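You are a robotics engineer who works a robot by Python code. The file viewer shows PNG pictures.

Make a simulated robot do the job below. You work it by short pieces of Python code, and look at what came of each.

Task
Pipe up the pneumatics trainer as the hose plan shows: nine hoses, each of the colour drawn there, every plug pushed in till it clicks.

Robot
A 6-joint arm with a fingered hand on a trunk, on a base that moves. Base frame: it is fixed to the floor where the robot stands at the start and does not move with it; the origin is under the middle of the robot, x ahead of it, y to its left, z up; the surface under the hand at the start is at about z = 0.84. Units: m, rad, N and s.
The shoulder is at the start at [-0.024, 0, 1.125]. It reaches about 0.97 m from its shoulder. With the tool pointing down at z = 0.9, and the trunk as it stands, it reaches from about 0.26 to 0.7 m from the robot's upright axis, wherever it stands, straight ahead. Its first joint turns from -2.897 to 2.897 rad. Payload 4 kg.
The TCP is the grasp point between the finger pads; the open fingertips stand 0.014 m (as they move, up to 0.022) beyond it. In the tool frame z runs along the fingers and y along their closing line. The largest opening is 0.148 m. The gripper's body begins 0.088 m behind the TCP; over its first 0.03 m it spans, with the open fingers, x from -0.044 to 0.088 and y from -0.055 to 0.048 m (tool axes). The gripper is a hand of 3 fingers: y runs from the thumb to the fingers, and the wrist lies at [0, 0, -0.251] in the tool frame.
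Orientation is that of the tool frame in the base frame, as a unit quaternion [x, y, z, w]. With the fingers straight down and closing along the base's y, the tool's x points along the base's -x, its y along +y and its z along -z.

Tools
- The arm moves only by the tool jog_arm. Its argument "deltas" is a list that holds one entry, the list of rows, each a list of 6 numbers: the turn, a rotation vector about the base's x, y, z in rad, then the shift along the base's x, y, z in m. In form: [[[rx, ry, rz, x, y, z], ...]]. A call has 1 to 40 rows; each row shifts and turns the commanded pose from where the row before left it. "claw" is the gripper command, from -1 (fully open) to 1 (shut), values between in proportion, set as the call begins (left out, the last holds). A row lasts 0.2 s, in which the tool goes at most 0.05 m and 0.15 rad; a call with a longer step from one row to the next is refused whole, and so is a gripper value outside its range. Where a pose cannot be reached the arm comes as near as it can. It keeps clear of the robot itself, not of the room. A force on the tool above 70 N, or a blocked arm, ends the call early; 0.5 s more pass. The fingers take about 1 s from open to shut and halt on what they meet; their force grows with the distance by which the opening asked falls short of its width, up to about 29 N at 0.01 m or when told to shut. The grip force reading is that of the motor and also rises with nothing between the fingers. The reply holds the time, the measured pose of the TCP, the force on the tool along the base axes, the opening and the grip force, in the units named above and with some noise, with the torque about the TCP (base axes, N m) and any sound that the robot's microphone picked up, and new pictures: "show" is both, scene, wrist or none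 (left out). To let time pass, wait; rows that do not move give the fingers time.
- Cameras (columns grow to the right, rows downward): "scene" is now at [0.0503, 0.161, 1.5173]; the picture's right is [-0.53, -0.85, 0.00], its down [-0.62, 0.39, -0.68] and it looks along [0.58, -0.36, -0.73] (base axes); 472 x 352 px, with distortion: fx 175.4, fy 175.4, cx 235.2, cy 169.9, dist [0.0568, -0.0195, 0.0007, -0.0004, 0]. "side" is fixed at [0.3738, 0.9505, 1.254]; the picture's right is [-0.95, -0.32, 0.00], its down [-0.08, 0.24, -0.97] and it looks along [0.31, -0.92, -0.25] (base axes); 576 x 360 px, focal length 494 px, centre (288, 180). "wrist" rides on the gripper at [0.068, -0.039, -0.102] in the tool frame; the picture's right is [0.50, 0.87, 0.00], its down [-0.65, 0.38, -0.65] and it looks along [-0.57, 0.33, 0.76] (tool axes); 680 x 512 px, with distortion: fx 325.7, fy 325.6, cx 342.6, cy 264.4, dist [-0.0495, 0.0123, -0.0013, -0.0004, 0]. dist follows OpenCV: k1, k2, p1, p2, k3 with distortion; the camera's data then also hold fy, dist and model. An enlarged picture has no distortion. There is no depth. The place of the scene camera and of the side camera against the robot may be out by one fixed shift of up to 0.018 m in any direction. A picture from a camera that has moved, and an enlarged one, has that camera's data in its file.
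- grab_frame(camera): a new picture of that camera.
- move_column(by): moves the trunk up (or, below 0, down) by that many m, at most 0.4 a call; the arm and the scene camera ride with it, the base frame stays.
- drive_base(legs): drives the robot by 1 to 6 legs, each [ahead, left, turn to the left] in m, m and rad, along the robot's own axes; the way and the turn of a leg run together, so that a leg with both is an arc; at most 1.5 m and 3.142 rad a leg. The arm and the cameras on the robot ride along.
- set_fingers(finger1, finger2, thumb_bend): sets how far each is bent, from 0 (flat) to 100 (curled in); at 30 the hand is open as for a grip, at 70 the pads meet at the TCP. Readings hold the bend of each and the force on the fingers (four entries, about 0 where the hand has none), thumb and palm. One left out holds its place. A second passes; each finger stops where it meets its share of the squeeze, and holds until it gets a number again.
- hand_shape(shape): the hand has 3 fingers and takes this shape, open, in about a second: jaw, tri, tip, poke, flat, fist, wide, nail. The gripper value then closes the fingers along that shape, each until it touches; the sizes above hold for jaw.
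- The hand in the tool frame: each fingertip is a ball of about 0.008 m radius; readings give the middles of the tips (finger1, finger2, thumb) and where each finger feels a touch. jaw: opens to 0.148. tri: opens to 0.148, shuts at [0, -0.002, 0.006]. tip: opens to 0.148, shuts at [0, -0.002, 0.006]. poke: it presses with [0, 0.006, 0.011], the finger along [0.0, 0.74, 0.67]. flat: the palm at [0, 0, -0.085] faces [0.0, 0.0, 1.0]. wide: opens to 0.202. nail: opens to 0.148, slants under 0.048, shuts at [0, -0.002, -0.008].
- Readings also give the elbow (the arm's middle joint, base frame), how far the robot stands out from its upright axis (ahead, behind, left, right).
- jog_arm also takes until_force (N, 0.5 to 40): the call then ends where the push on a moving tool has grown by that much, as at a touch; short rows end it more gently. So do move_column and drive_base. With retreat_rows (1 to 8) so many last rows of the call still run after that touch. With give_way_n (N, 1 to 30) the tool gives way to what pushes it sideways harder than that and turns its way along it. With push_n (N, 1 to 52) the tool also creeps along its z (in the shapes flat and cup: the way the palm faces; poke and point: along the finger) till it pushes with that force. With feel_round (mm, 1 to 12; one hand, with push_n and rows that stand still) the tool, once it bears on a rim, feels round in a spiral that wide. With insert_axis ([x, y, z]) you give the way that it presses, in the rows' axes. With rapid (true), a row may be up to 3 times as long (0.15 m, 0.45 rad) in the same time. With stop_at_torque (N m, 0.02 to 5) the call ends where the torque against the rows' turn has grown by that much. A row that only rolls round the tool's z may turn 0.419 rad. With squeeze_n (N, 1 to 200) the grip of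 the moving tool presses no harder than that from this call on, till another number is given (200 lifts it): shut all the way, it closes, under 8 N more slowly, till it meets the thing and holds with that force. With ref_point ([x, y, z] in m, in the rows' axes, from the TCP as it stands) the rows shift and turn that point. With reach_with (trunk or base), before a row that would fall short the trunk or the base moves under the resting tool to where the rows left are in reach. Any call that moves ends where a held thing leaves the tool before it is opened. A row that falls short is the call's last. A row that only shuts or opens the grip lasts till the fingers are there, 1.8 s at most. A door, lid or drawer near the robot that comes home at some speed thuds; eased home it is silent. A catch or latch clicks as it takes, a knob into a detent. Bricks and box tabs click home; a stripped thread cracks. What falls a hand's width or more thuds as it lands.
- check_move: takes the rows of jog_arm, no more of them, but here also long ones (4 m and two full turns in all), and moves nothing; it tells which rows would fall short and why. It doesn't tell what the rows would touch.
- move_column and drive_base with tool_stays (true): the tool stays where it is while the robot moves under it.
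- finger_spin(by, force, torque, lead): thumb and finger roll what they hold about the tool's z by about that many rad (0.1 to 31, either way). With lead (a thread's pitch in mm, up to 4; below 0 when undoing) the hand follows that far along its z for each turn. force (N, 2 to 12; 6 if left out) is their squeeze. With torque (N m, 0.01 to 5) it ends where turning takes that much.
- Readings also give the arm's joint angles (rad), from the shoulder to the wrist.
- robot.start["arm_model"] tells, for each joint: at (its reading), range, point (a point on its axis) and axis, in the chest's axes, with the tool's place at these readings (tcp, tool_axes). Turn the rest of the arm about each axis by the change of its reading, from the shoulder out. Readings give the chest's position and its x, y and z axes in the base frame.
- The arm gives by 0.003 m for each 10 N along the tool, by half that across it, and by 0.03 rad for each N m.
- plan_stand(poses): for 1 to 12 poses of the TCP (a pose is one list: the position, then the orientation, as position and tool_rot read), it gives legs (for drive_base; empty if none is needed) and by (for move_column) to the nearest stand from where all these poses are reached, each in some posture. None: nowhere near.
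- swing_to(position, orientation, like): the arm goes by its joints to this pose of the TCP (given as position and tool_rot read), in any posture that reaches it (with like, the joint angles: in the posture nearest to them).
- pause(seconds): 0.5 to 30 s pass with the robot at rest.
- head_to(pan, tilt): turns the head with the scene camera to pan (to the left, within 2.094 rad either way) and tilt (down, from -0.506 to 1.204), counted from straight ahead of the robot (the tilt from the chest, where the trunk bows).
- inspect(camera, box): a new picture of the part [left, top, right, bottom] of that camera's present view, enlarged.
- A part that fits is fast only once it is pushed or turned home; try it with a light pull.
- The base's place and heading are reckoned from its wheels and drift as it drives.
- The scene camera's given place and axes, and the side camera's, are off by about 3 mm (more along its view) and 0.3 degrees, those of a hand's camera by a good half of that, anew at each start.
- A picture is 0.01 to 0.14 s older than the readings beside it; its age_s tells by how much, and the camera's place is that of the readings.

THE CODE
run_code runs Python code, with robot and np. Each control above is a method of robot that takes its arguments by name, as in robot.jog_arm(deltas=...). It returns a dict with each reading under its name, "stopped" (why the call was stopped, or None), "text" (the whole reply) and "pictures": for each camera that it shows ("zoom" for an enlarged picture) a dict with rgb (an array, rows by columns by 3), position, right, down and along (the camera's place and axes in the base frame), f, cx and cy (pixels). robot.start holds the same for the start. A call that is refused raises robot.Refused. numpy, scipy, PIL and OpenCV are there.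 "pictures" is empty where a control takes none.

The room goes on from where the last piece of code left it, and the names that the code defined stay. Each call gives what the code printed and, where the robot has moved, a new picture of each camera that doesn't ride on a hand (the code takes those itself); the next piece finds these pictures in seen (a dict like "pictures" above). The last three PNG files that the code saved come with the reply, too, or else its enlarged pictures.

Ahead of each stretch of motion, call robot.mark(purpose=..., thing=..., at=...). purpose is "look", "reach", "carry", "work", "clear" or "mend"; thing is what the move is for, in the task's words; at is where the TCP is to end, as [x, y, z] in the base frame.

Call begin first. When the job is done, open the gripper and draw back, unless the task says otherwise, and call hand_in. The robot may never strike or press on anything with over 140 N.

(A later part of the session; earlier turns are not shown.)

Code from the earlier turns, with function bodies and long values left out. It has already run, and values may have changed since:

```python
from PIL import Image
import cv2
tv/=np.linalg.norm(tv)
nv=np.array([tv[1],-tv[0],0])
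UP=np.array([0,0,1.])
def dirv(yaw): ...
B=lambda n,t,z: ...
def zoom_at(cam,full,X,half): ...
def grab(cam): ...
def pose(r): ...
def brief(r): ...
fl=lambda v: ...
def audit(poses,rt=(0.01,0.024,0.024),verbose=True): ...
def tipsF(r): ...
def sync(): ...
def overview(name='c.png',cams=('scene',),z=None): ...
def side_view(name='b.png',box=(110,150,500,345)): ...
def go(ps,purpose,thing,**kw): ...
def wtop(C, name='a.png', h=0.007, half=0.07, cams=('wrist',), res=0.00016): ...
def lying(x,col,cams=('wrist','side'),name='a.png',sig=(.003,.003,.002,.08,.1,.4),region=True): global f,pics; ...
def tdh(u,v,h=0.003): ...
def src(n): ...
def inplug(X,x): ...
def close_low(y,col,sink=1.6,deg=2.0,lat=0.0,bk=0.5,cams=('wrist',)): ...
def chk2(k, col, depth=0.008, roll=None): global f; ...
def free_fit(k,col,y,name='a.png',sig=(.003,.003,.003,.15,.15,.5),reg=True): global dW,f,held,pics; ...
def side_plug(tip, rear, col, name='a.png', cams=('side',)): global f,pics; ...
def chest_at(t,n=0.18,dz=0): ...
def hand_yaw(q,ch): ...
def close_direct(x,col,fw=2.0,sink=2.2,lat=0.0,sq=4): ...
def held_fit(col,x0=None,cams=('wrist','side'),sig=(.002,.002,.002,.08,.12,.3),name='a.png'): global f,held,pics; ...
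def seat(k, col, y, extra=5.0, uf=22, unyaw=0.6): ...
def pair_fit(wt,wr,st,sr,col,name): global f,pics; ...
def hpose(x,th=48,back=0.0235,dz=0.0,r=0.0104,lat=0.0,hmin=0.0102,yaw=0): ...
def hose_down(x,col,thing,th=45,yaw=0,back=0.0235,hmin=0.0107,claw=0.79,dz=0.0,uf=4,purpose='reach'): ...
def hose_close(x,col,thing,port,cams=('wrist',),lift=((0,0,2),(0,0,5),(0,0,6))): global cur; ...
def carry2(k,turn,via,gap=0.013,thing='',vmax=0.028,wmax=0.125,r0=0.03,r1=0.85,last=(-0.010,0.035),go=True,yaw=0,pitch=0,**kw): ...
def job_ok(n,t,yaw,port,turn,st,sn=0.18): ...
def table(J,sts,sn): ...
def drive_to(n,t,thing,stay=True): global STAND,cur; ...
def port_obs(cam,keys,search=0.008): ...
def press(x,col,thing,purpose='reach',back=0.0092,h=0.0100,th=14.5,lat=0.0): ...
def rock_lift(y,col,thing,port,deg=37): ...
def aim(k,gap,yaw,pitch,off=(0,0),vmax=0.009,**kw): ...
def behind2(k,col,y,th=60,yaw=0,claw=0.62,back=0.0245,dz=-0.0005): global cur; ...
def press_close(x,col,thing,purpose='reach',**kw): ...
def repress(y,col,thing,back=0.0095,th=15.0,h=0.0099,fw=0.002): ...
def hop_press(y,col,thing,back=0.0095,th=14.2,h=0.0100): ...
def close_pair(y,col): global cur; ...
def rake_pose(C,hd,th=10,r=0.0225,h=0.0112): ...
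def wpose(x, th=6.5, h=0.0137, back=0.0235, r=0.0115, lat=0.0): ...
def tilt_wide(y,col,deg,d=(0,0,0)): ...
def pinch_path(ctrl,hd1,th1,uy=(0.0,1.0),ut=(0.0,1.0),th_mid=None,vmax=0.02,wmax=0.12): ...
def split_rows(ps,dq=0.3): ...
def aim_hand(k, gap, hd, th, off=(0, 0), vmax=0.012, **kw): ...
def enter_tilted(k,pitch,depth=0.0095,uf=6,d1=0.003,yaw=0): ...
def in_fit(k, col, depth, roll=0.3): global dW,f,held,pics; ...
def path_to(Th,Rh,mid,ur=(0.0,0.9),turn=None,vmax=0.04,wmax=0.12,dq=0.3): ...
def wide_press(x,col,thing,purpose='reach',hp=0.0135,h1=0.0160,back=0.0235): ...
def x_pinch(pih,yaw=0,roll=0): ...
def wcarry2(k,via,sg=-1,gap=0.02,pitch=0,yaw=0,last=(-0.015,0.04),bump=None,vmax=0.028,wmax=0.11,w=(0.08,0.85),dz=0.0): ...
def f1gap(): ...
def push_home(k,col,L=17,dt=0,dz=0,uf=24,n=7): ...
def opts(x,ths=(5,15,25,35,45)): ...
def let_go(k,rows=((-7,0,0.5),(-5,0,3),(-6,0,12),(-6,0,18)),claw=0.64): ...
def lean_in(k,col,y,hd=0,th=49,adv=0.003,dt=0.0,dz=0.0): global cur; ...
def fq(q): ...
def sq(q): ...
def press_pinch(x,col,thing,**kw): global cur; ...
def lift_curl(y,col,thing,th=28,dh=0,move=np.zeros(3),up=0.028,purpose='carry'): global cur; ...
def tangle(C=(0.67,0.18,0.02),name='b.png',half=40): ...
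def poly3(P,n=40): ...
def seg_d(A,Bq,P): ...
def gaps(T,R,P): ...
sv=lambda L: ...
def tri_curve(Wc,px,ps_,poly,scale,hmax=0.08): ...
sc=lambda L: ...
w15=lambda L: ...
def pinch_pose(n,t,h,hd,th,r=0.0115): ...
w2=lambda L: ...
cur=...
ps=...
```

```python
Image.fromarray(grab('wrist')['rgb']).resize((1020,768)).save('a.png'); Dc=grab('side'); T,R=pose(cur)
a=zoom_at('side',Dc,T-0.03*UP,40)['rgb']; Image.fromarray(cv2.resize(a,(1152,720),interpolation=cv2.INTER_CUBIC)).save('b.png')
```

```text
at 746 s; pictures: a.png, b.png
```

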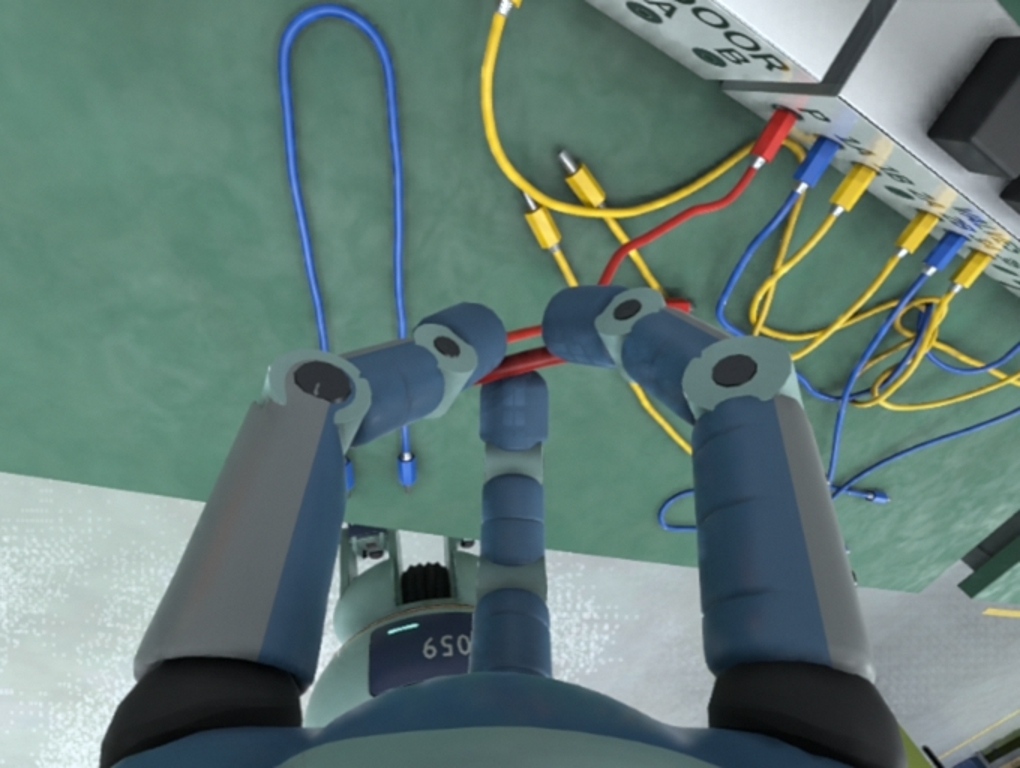

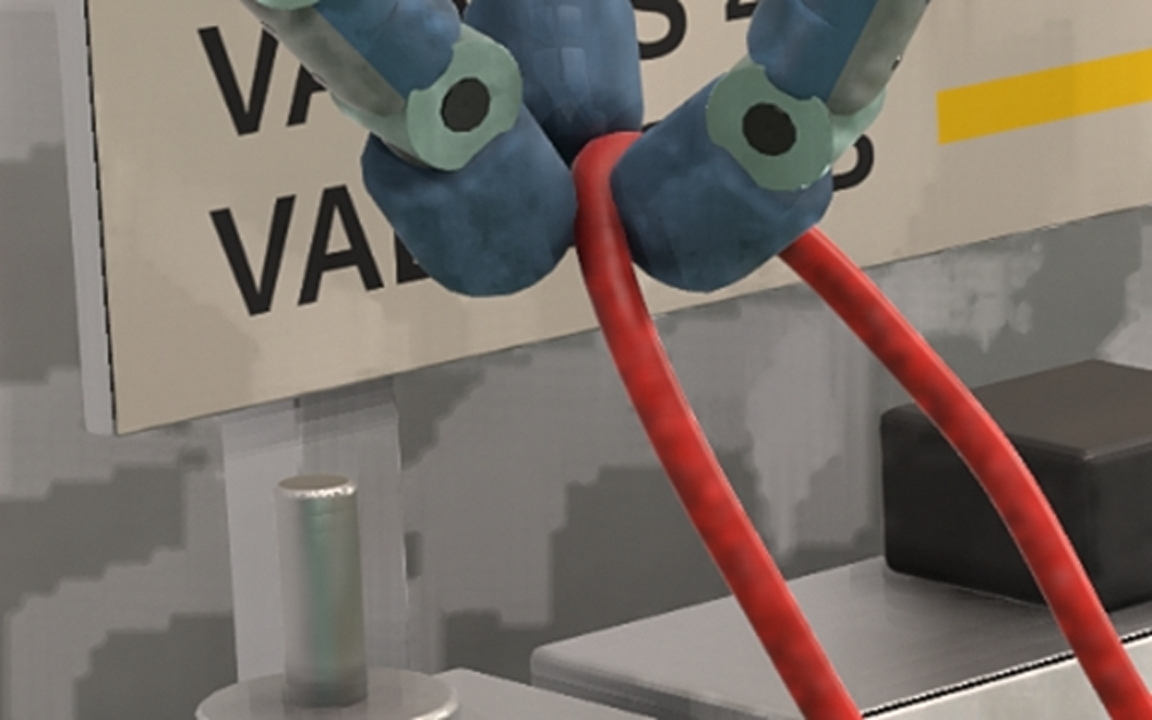

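```python
ps=split_rows(pinch_path([B(0.61,0.53,1.02),B(0.575,0.535,0.93)],-22,8,vmax=0.025,wmax=0.11),0.25); audit(ps,(0.02,0.012,0.012))
go(ps,'mend','red hose: lay its free end on the clear left side')
ps=split_rows(pinch_path([B(0.53,0.585,0.91),B(0.475,0.645,0.90)],-22,8,vmax=0.015,wmax=0.11),0.25); audit(ps,(0.02,0.012,0.012))
go(ps,'mend','red hose: lay its free end on the clear left side',until_force=9,squeeze_n=5); print(tipsF(cur).round(1).tolist())
Image.fromarray(grab('side')['rgb']).resize((1440,900)).save('b.png'); Image.fromarray(grab('wrist')['rgb']).resize((1020,768)).save('a.png')
```

```text
audit {'n': 9.0, 'err': 0.0, 'lim': 0.803, 'j5': 0.625, 'dq': 0.059, 'box': 0.149, 'table': 0.08} q_end [-0.16  0.65  1.72 -0.21  0.63  2.1 ]
t 747.9 stopped None TCP [0.5783 0.5343 0.9372] F [-0.  -1.4  0.4] q [-0.16  0.64  1.73 -0.21  0.62  2.11]
  bend [64.0, 68.0, 70.0] ff [0.0, 0.0, 0.1, 0.0, 0.0, 0.0] gf 0.0 tips [[0.0166, 0.0098, 0.0059], [-0.0088, 0.0066, 0.0067], [-0.0005, -0.0099, 0.0072]]
  >> joints allow a turn about the tool's z of: [0.873, -5.061]
  miss mm [-0.6 -0.1 -0.4] mrad [ 1.7 -1.6 -6.4]
audit {'n': 12.0, 'err': 0.0, 'lim': 0.534, 'j5': 0.581, 'dq': 0.035, 'box': 0.174, 'table': 0.05} q_end [-0.44  0.69  1.77 -0.29  0.58  2.47]
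t 750.8 stopped stopped in row 5: the held thing left the tool; the commanded pose is now the measured one TCP [0.5436 0.5723 0.9224] F [0.6 0.6 0.2] q [-0.25  0.65  1.76 -0.24  0.59  2.24]
  bend [64.0, 70.0, 70.0] ff [0.0, 0.0, 0.0, 0.1, 0.0, 0.0] gf 0.1 tips [[0.0166, 0.0098, 0.0059], [-0.0059, 0.0056, 0.0059], [0.0002, -0.0068, 0.0048]]
  >> joints allow a turn about the tool's z of: [0.698, -5.236]
  >> stopped in row 5: the held thing left the tool; the commanded pose is now the measured one
  miss mm [ 64.7 -72.1  14.8] mrad [ 1.2  0.3 -6.4]
[[19.3, -0.2, 5.9], [-2.3, -7.8, 5.9], [-3.2, 6.0, 4.8]]
at 752 s; pictures: scene, side, b.png, a.png
```

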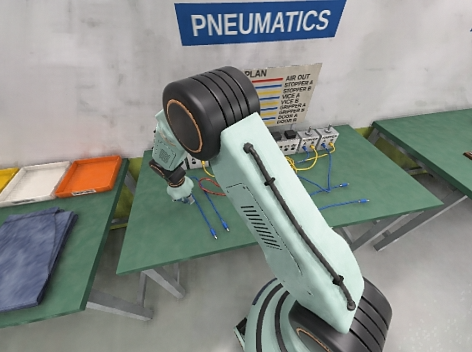

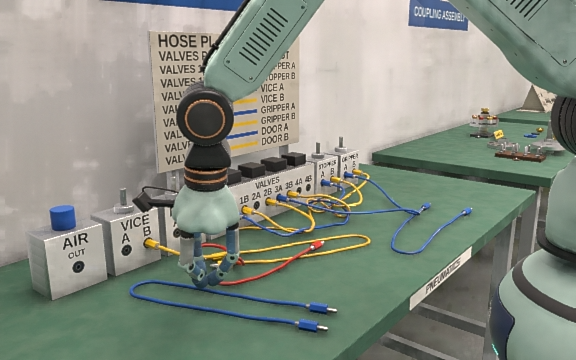

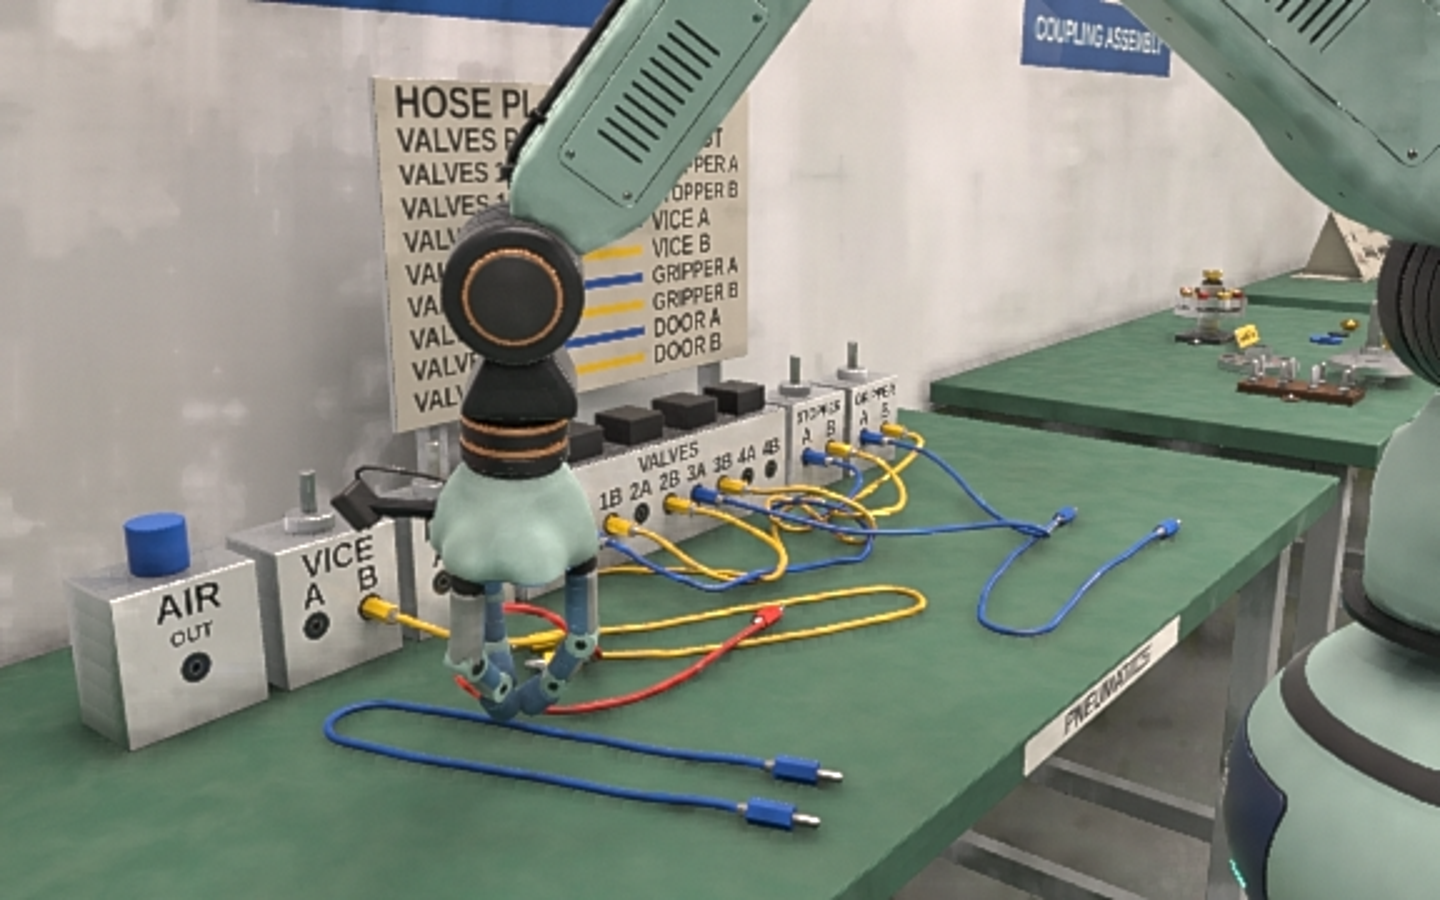

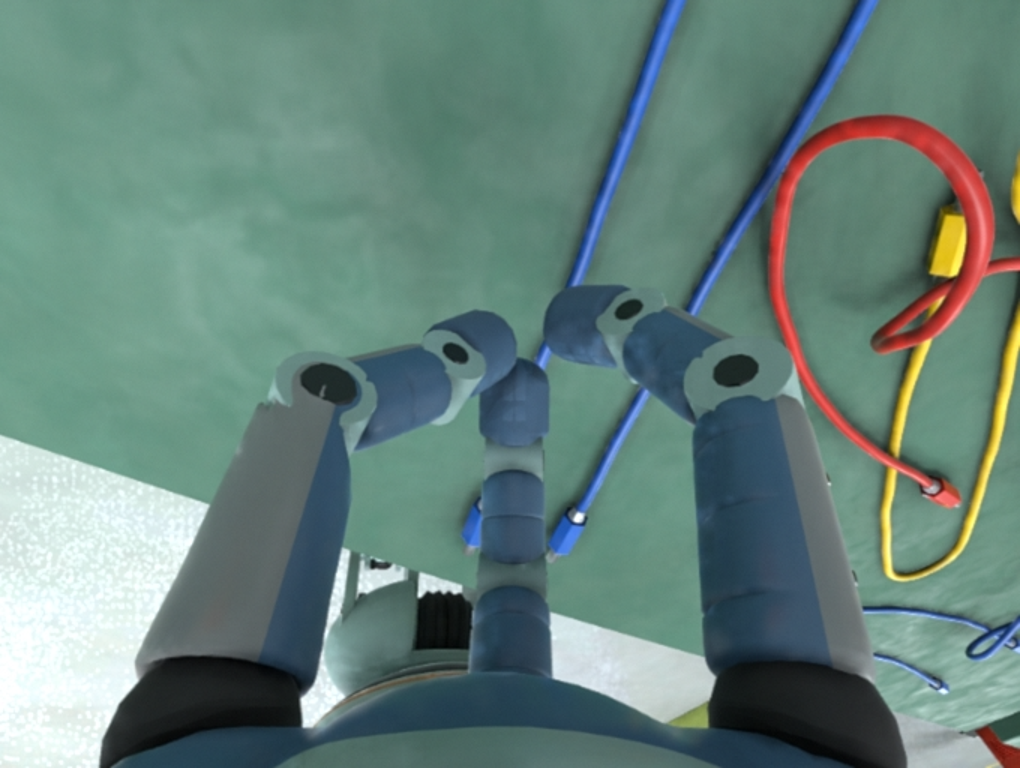

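```python
side_view('b.png'); overview('c.png')
xR=side_plug((815,370),(765,403),'r',name='a.png',cams=('side',))
```

```text
[0.6048 0.2399 0.847 ] -82.54231109694874 0.053871688652087
plug [0.5933 0.2213 0.8474] [-85.1  -1.9  -0.2] [102] 0.18
at 752 s; pictures: b.png, c.png, a.png
```

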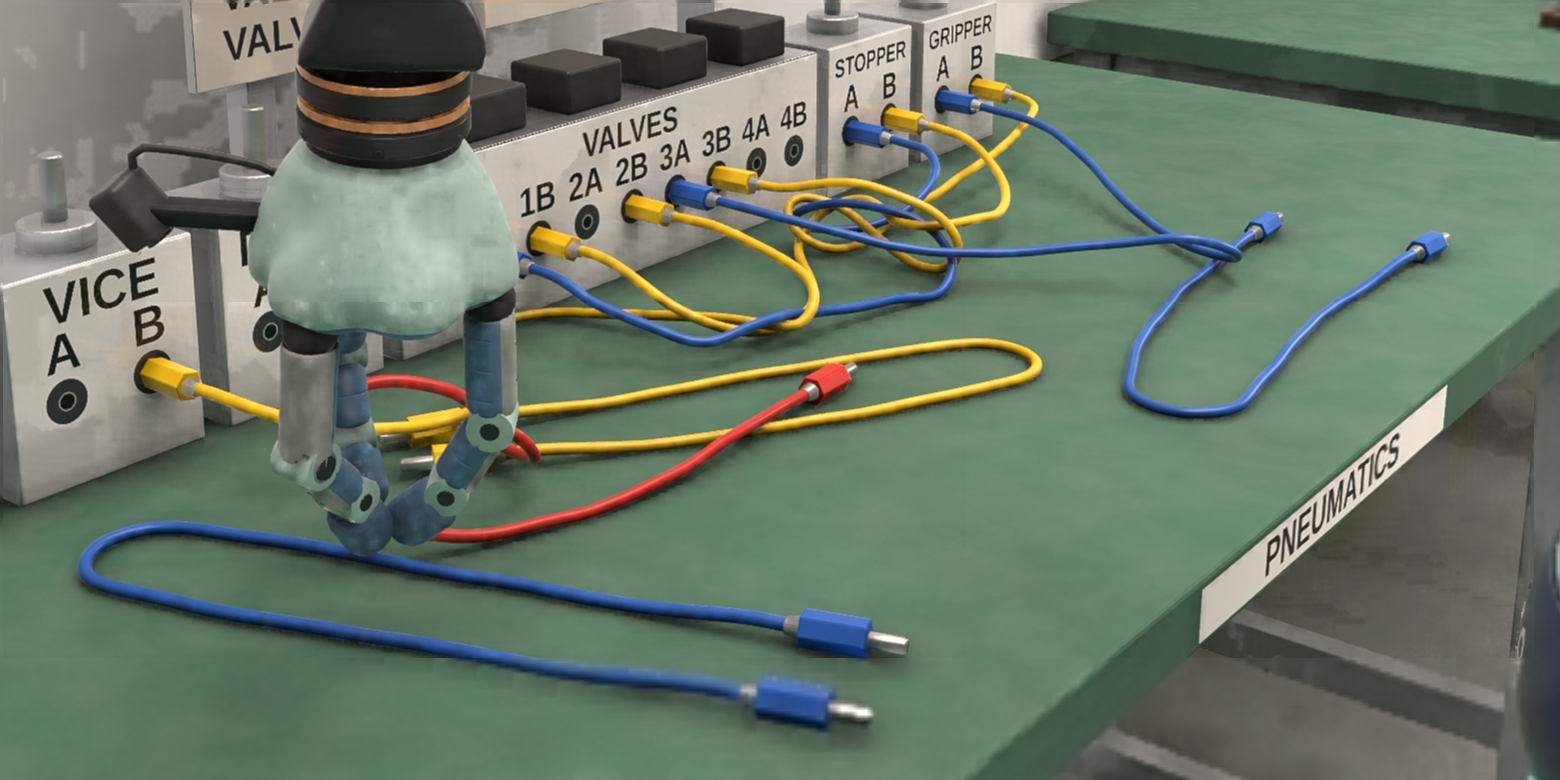

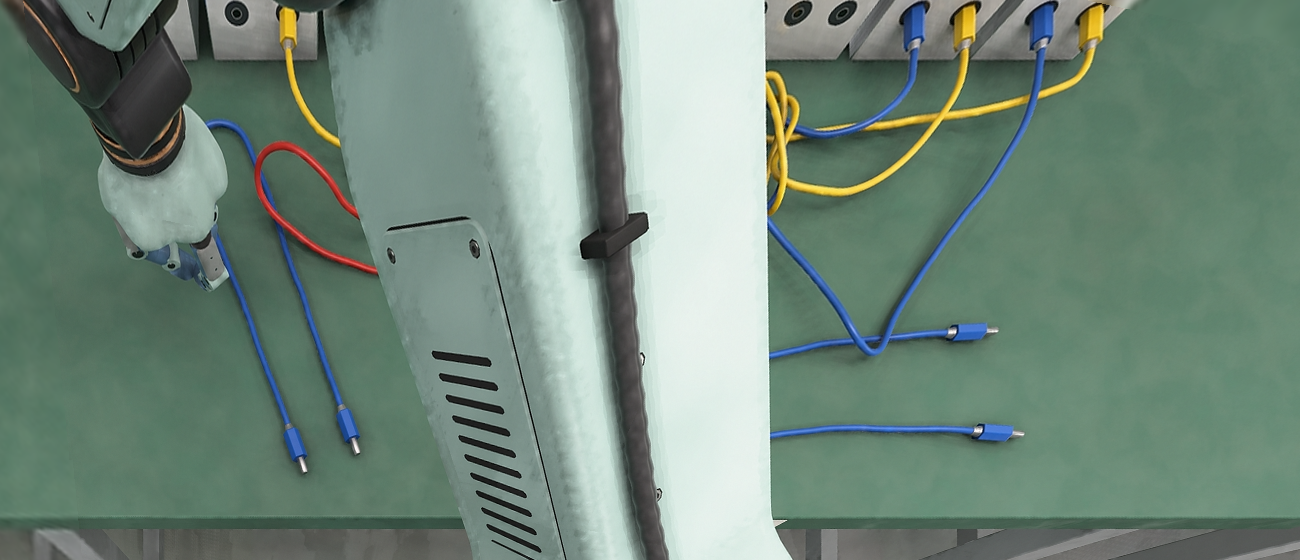

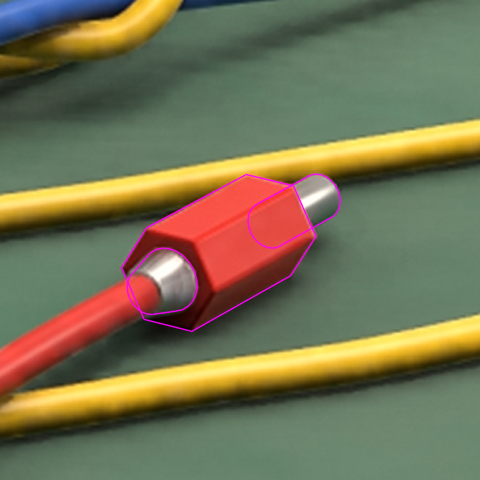

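```python
Th,Rh=wpose(xR,th=5,h=0.0137+0.034)
robot.mark(purpose='reach',thing='red hose: free plug, for AIR OUT',at=fl(Th))
cur=robot.set_fingers(finger1=52,finger2=64,thumb_bend=64); sync()
T=pose(cur)[0]; ps=path_to(Th,Rh,[T+0.05*UP-0.02*nv-0.04*tv,Th+0.07*UP+0.03*tv-0.02*nv],vmax=0.04); audit(ps,(0.042,0.019,0.019))
if go(ps,'reach','red hose: free plug, for AIR OUT',squeeze_n=8):
    print(tipsF(cur).round(1).tolist()); x=lying(xR,'r',cams=('wrist',),sig=(.003,.003,.001,.05,.04,.2)); wtop(x[:3],'b.png',h=0.003,half=0.06); side_view('c.png')
```

```text
audit {'n': 12.0, 'err': 0.0, 'lim': 0.415, 'j5': 0.563, 'dq': 0.077, 'box': 0.124, 'table': 0.036} q_end [ 0.41  0.69  1.81 -0.11  0.56  2.57]
t 755.7 stopped None TCP [0.5914 0.2385 0.8941] F [0.7 1.  0.2] q [ 0.41  0.69  1.82 -0.12  0.56  2.58]
  bend [52.0, 64.0, 63.0] ff [0.1, 0.0, 0.0, 0.1, 0.0, 0.0] gf 0.0 tips [[0.0349, 0.0211, 0.006], [-0.0172, 0.0087, 0.0056], [0.0002, -0.0185, 0.0049]]
  >> joints allow a turn about the tool's z of: [0.349, -5.585]
  miss mm [-0.3 -1.  -0.1] mrad [-3.4 -0.4 -1.2]
[[40.8, -0.8, 6.0], [-10.5, -16.1, 5.6], [-9.1, 16.1, 4.9]]
plug [0.5938 0.2212 0.8491] [-88.3  -7.    3.8] [166] 0.34
[[23.2, -1.2, 43.8], [-27.1, -19.2, 39.5], [-27.4, 13.0, 40.4]] [52.9 48.6 49.5]
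at 756 s; pictures: scene, side, a.png, b.png, c.png
```

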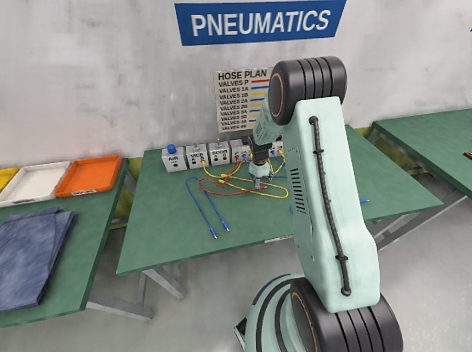

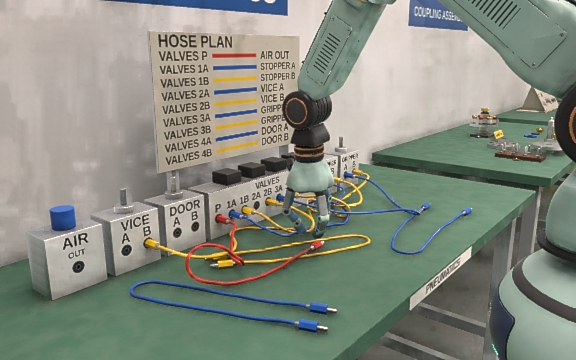

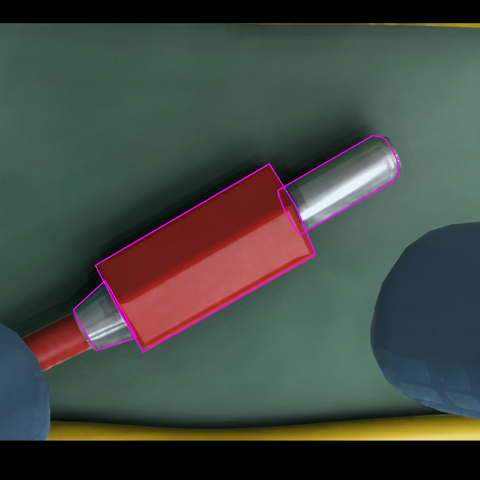

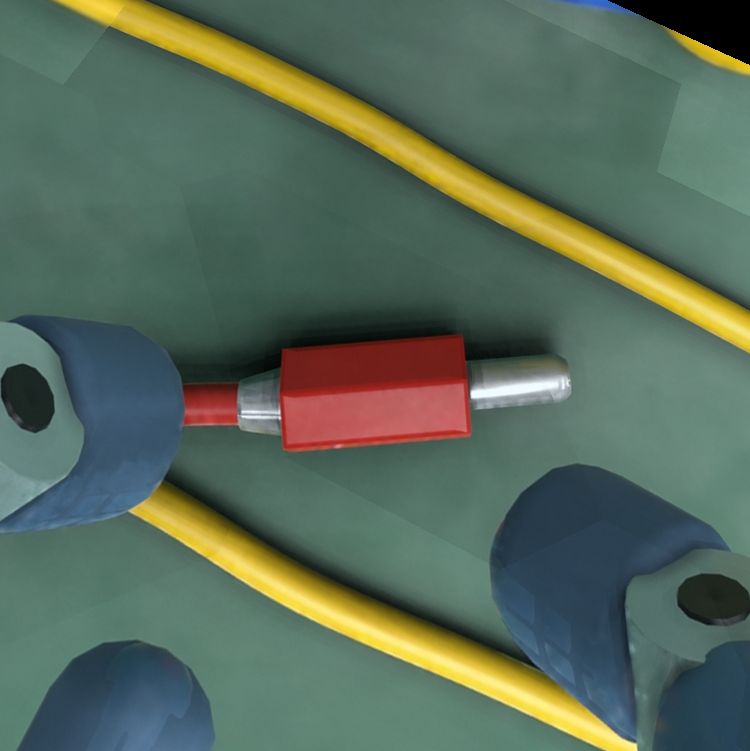

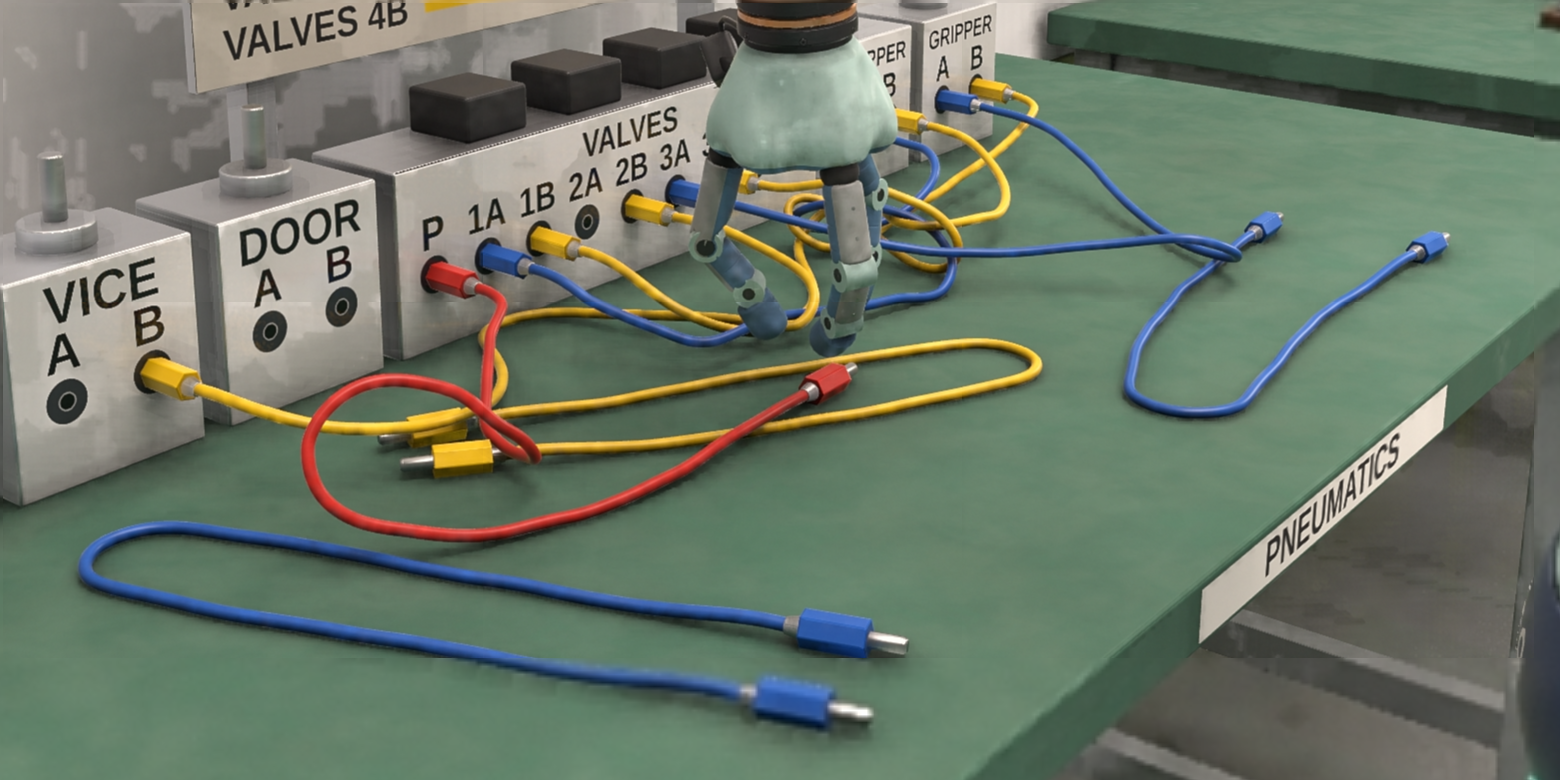

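```python
def skew(x,deg):
    x2=x.copy(); Ps=x[:3]+0.023*dirv(x[3]); x2[3]+=np.radians(deg); x2[:3]=Ps-0.023*dirv(x2[3]); return x2
x=lying(x,'r',cams=('wrist','side'),region=False)
y,ok=press_pinch(skew(x,-2.2),'r','red hose: free plug, for AIR OUT',hp=0.0138,back=0.0228)
```

```text
plug [0.5932 0.2209 0.8475] [-86.1  -1.8   4.5] [168, 103] 0.36
[[22.8, -1.5, 45.4], [-28.1, -17.6, 41.1], [-27.2, 14.7, 42.0]] [52.9 48.6 49.5]
tilt 2.7 [[23.7, -0.2, 16.0], [-27.6, -15.6, 14.0], [-26.2, 16.7, 14.7]]
audit {'n': 6.0, 'err': 0.0, 'lim': 0.426, 'j5': 0.517, 'dq': 0.027, 'box': 0.113, 'table': 0.003} q_end [ 0.43  0.77  1.79 -0.03  0.52  2.54]
t 757.3 stopped None TCP [0.5945 0.2391 0.8601] F [-0.3 -0.4  3.5] q [ 0.43  0.77  1.79 -0.04  0.51  2.54]
  bend [52.0, 64.0, 63.0] ff [3.8, 0.0, 0.0, 0.0, 0.0, 0.0] gf 1.7 tips [[0.0355, 0.0209, 0.0057], [-0.0172, 0.0087, 0.0056], [0.0002, -0.0185, 0.0049]]
  >> touch: [[0.0366, 0.0215, 0.0142], -, -]
  >> joints allow a turn about the tool's z of: [0.349, -5.411]
  miss mm [0.4 0.9 0. ] mrad [-1.5 -5.3  2.6]
  touch f1 [42.4 -0.3 14.2] h 9.1
plug [0.593  0.2195 0.8504] [-84.4 -13.5  -3.1] [122] 0.17
[[22.7, 0.1, 7.2], [-30.0, -12.2, 4.6], [-26.4, 19.9, 5.5]] [17.5 15.  15.9]
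pitched [[20.4, 0.1, 12.3], [-30.2, -12.2, -2.5], [-26.9, 19.9, -0.8]]
CHECK [-28.5751   3.8796  -1.6512] 3.8860515416236474
at 758 s; pictures: scene, side, a.png
```

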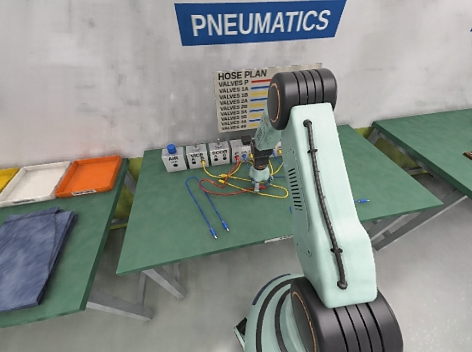

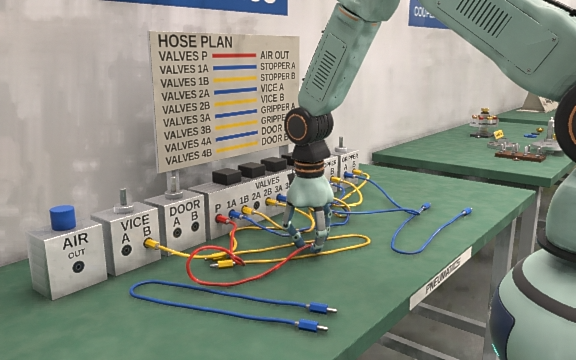

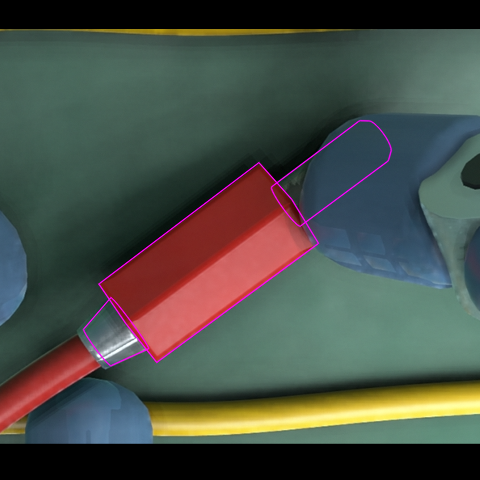

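```python
cur=robot.set_fingers(finger2=70,thumb_bend=70); brief(cur); print(tipsF(cur).round(1).tolist())
y=held_fit('r',x0=y,cams=('wrist',),sig=(.002,.002,.001,.06,.06,.3),name='b.png')
```

```text
t 758.8 stopped None TCP [0.5945 0.2395 0.86  ] F [-0.7  0.6  3.5] q [ 0.43  0.77  1.79 -0.04  0.51  2.55]
  bend [52.0, 67.0, 70.0] ff [3.3, 0.0, 0.0, 0.1, 0.0, 0.0] gf 1.4 tips [[0.0355, 0.0209, 0.0057], [-0.0106, 0.0073, 0.007], [-0.0001, -0.0096, 0.0065]]
  >> mean force: [-0.39, 0.01, 3.66]
  >> touch: [[0.0365, 0.0214, 0.0156], -, -]
[[41.2, -0.3, 5.7], [-5.5, -11.6, 7.0], [-4.9, 8.3, 6.5]]
plug [0.5942 0.2195 0.8503] [-86.3 -13.5  -0.6] [115] 0.2
tips [[20.0, -0.3, 12.2], [-24.9, -9.9, -2.3], [-23.7, 9.9, -1.4]] pitch in hand 73.6 yaw 1.9
at 759 s; pictures: scene, side, b.png
```

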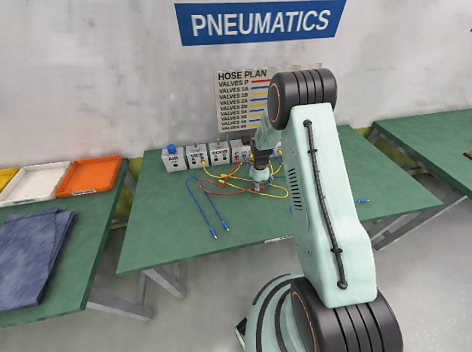

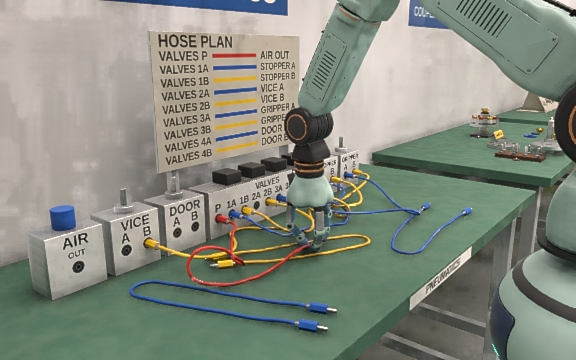

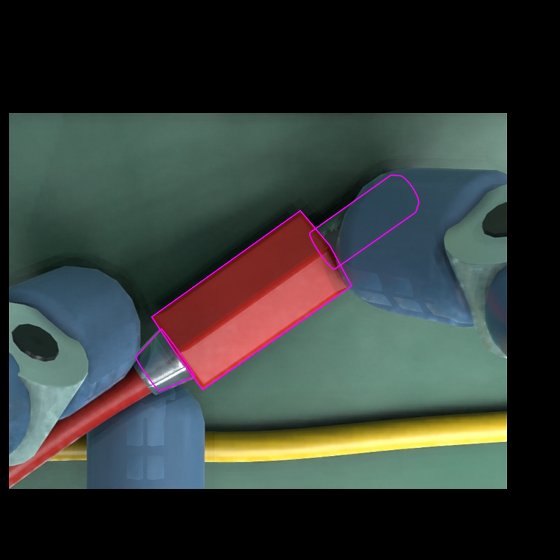

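```python
y=lift_curl(y,'r','red hose: plug to AIR OUT',th=13,dh=6,up=0.036,move=0.006*tv)
```

```text
audit {'n': 5.0, 'err': 0.0, 'lim': 0.198, 'j5': 0.523, 'dq': 0.122, 'box': 0.113, 'table': 0.009} q_end [ 0.33  0.68  1.83 -0.39  0.56  2.8 ]
t 760.4 stopped None TCP [0.5952 0.2468 0.8947] F [-0.1  0.3 -0.3] q [ 0.33  0.69  1.83 -0.38  0.56  2.8 ]
  bend [52.0, 67.0, 70.0] ff [0.2, 0.0, 0.0, 0.0, 0.0, 0.0] gf 0.3 tips [[0.0359, 0.0199, 0.0062], [-0.0111, 0.0066, 0.0065], [0.0, -0.0099, 0.0059]]
  >> joints allow a turn about the tool's z of: [0.175, -5.76]
  miss mm [ 0.4  0.6 -3.2] mrad [ 5.5  3.9 -5.2]
t 761.7 stopped None TCP [0.5951 0.2468 0.8945] F [0.5 0.3 0.3] q [ 0.33  0.69  1.83 -0.38  0.56  2.8 ]
  bend [55.0, 67.0, 70.0] ff [0.3, 0.0, 0.1, 0.1, 0.1, 0.0] gf 0.5 tips [[0.0298, 0.017, 0.0083], [-0.0111, 0.0066, 0.0065], [0.0, -0.0099, 0.0059]]
  >> mean force: [-0.32, -0.23, -0.18]
[[34.3, 0.2, 8.3], [-6.3, -11.3, 6.5], [-5.0, 8.6, 5.9]]
plug [0.5969 0.2264 0.8865] [-84.4 -17.2  -4.9] [80] 0.22
tips [[12.1, 1.7, 12.1], [-23.1, -12.5, -6.4], [-23.6, 7.4, -5.6]] pitch in hand 60.0 yaw -3.8
at 762 s; pictures: scene, side, a.png
```

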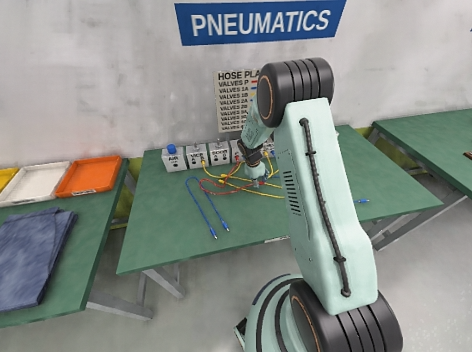

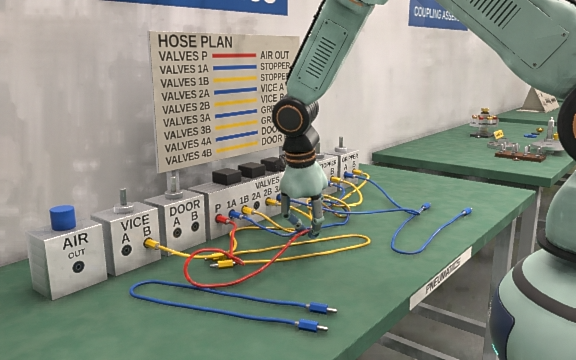

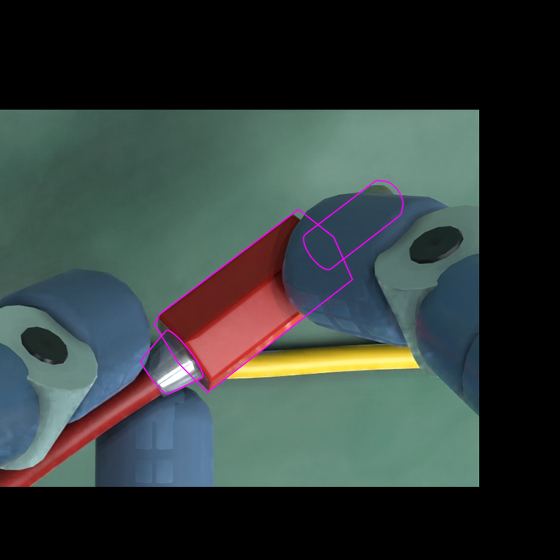

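```python
y=held_fit('r',x0=x_pinch(61,yaw=-2),cams=('wrist','side'),sig=(.002,.002,.002,.08,.1,.3))
for sg in (1,-1):
    ps=wcarry2('AIR',[(0.53,0.30,0.96),(0.47,0.52,0.99),(0.58,0.67,0.96)],sg=sg,pitch=13,yaw=0,gap=0.024,dz=0.006,last=(-0.03,0.03),vmax=0.025)
```

```text
plug [0.5962 0.2258 0.8851] [-78.5  -8.4  -3. ] [85, 5] 0.38
tips [[13.2, 0.9, 11.4], [-25.7, -9.2, -1.6], [-24.0, 10.6, -0.5]] pitch in hand 68.9 yaw 1.9
q [ 0.33  0.69  1.83 -0.38  0.55  2.8 ] -> [-0.26  1.    1.3  -0.96  0.46  2.5 ] margin [0.2 6. ] rows 25 clear [0.035 0.027]
   [0.59  0.233 0.892] [-78.  -8.  -3.] 0.13
   [0.559 0.29  0.924] [-69.  -8.  -3.] 0.17
   [0.54  0.357 0.945] [-55.  -7.  -3.] 0.205
   [0.536 0.432 0.957] [-39.  -5.  -3.] 0.232
   [0.55  0.509 0.96 ] [-24.  -2.  -2.] 0.233
   [0.587 0.576 0.952] [-11.   2.  -3.] 0.196
   [0.644 0.62  0.934] [-2.  7. -4.] 0.14
   [0.71  0.636 0.909] [ 2. 11. -5.] 0.075
   [0.752 0.635 0.884] [-0. 13. -4.] 0.035
   [0.752 0.635 0.884] [-0. 13. -4.] 0.035
q [ 0.33  0.69  1.83 -0.38  0.55  2.8 ] -> [-0.26  1.    1.3   2.19 -0.46 -0.64] margin [0.2 6. ] rows 27 clear [0.035 0.027]
   [0.59  0.233 0.892] [-78.  -8.  -3.] 0.13
   [0.56  0.287 0.923] [-70. -11.  -2.] 0.17
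   [0.541 0.351 0.944] [-57. -17.   4.] 0.205
   [0.535 0.423 0.956] [-41. -19.  12.] 0.232
   [0.546 0.497 0.96 ] [-24. -14.  19.] 0.236
   [0.569 0.551 0.957] [-14.   0.  17.] 0.216
   [0.61  0.599 0.946] [-5. 11.  7.] 0.178
   [0.669 0.63  0.925] [ 1. 12. -2.] 0.117
   [0.733 0.636 0.897] [ 1. 12. -5.] 0.053
   [0.752 0.635 0.884] [-0. 13. -4.] 0.035
at 762 s; pictures: a.png
```

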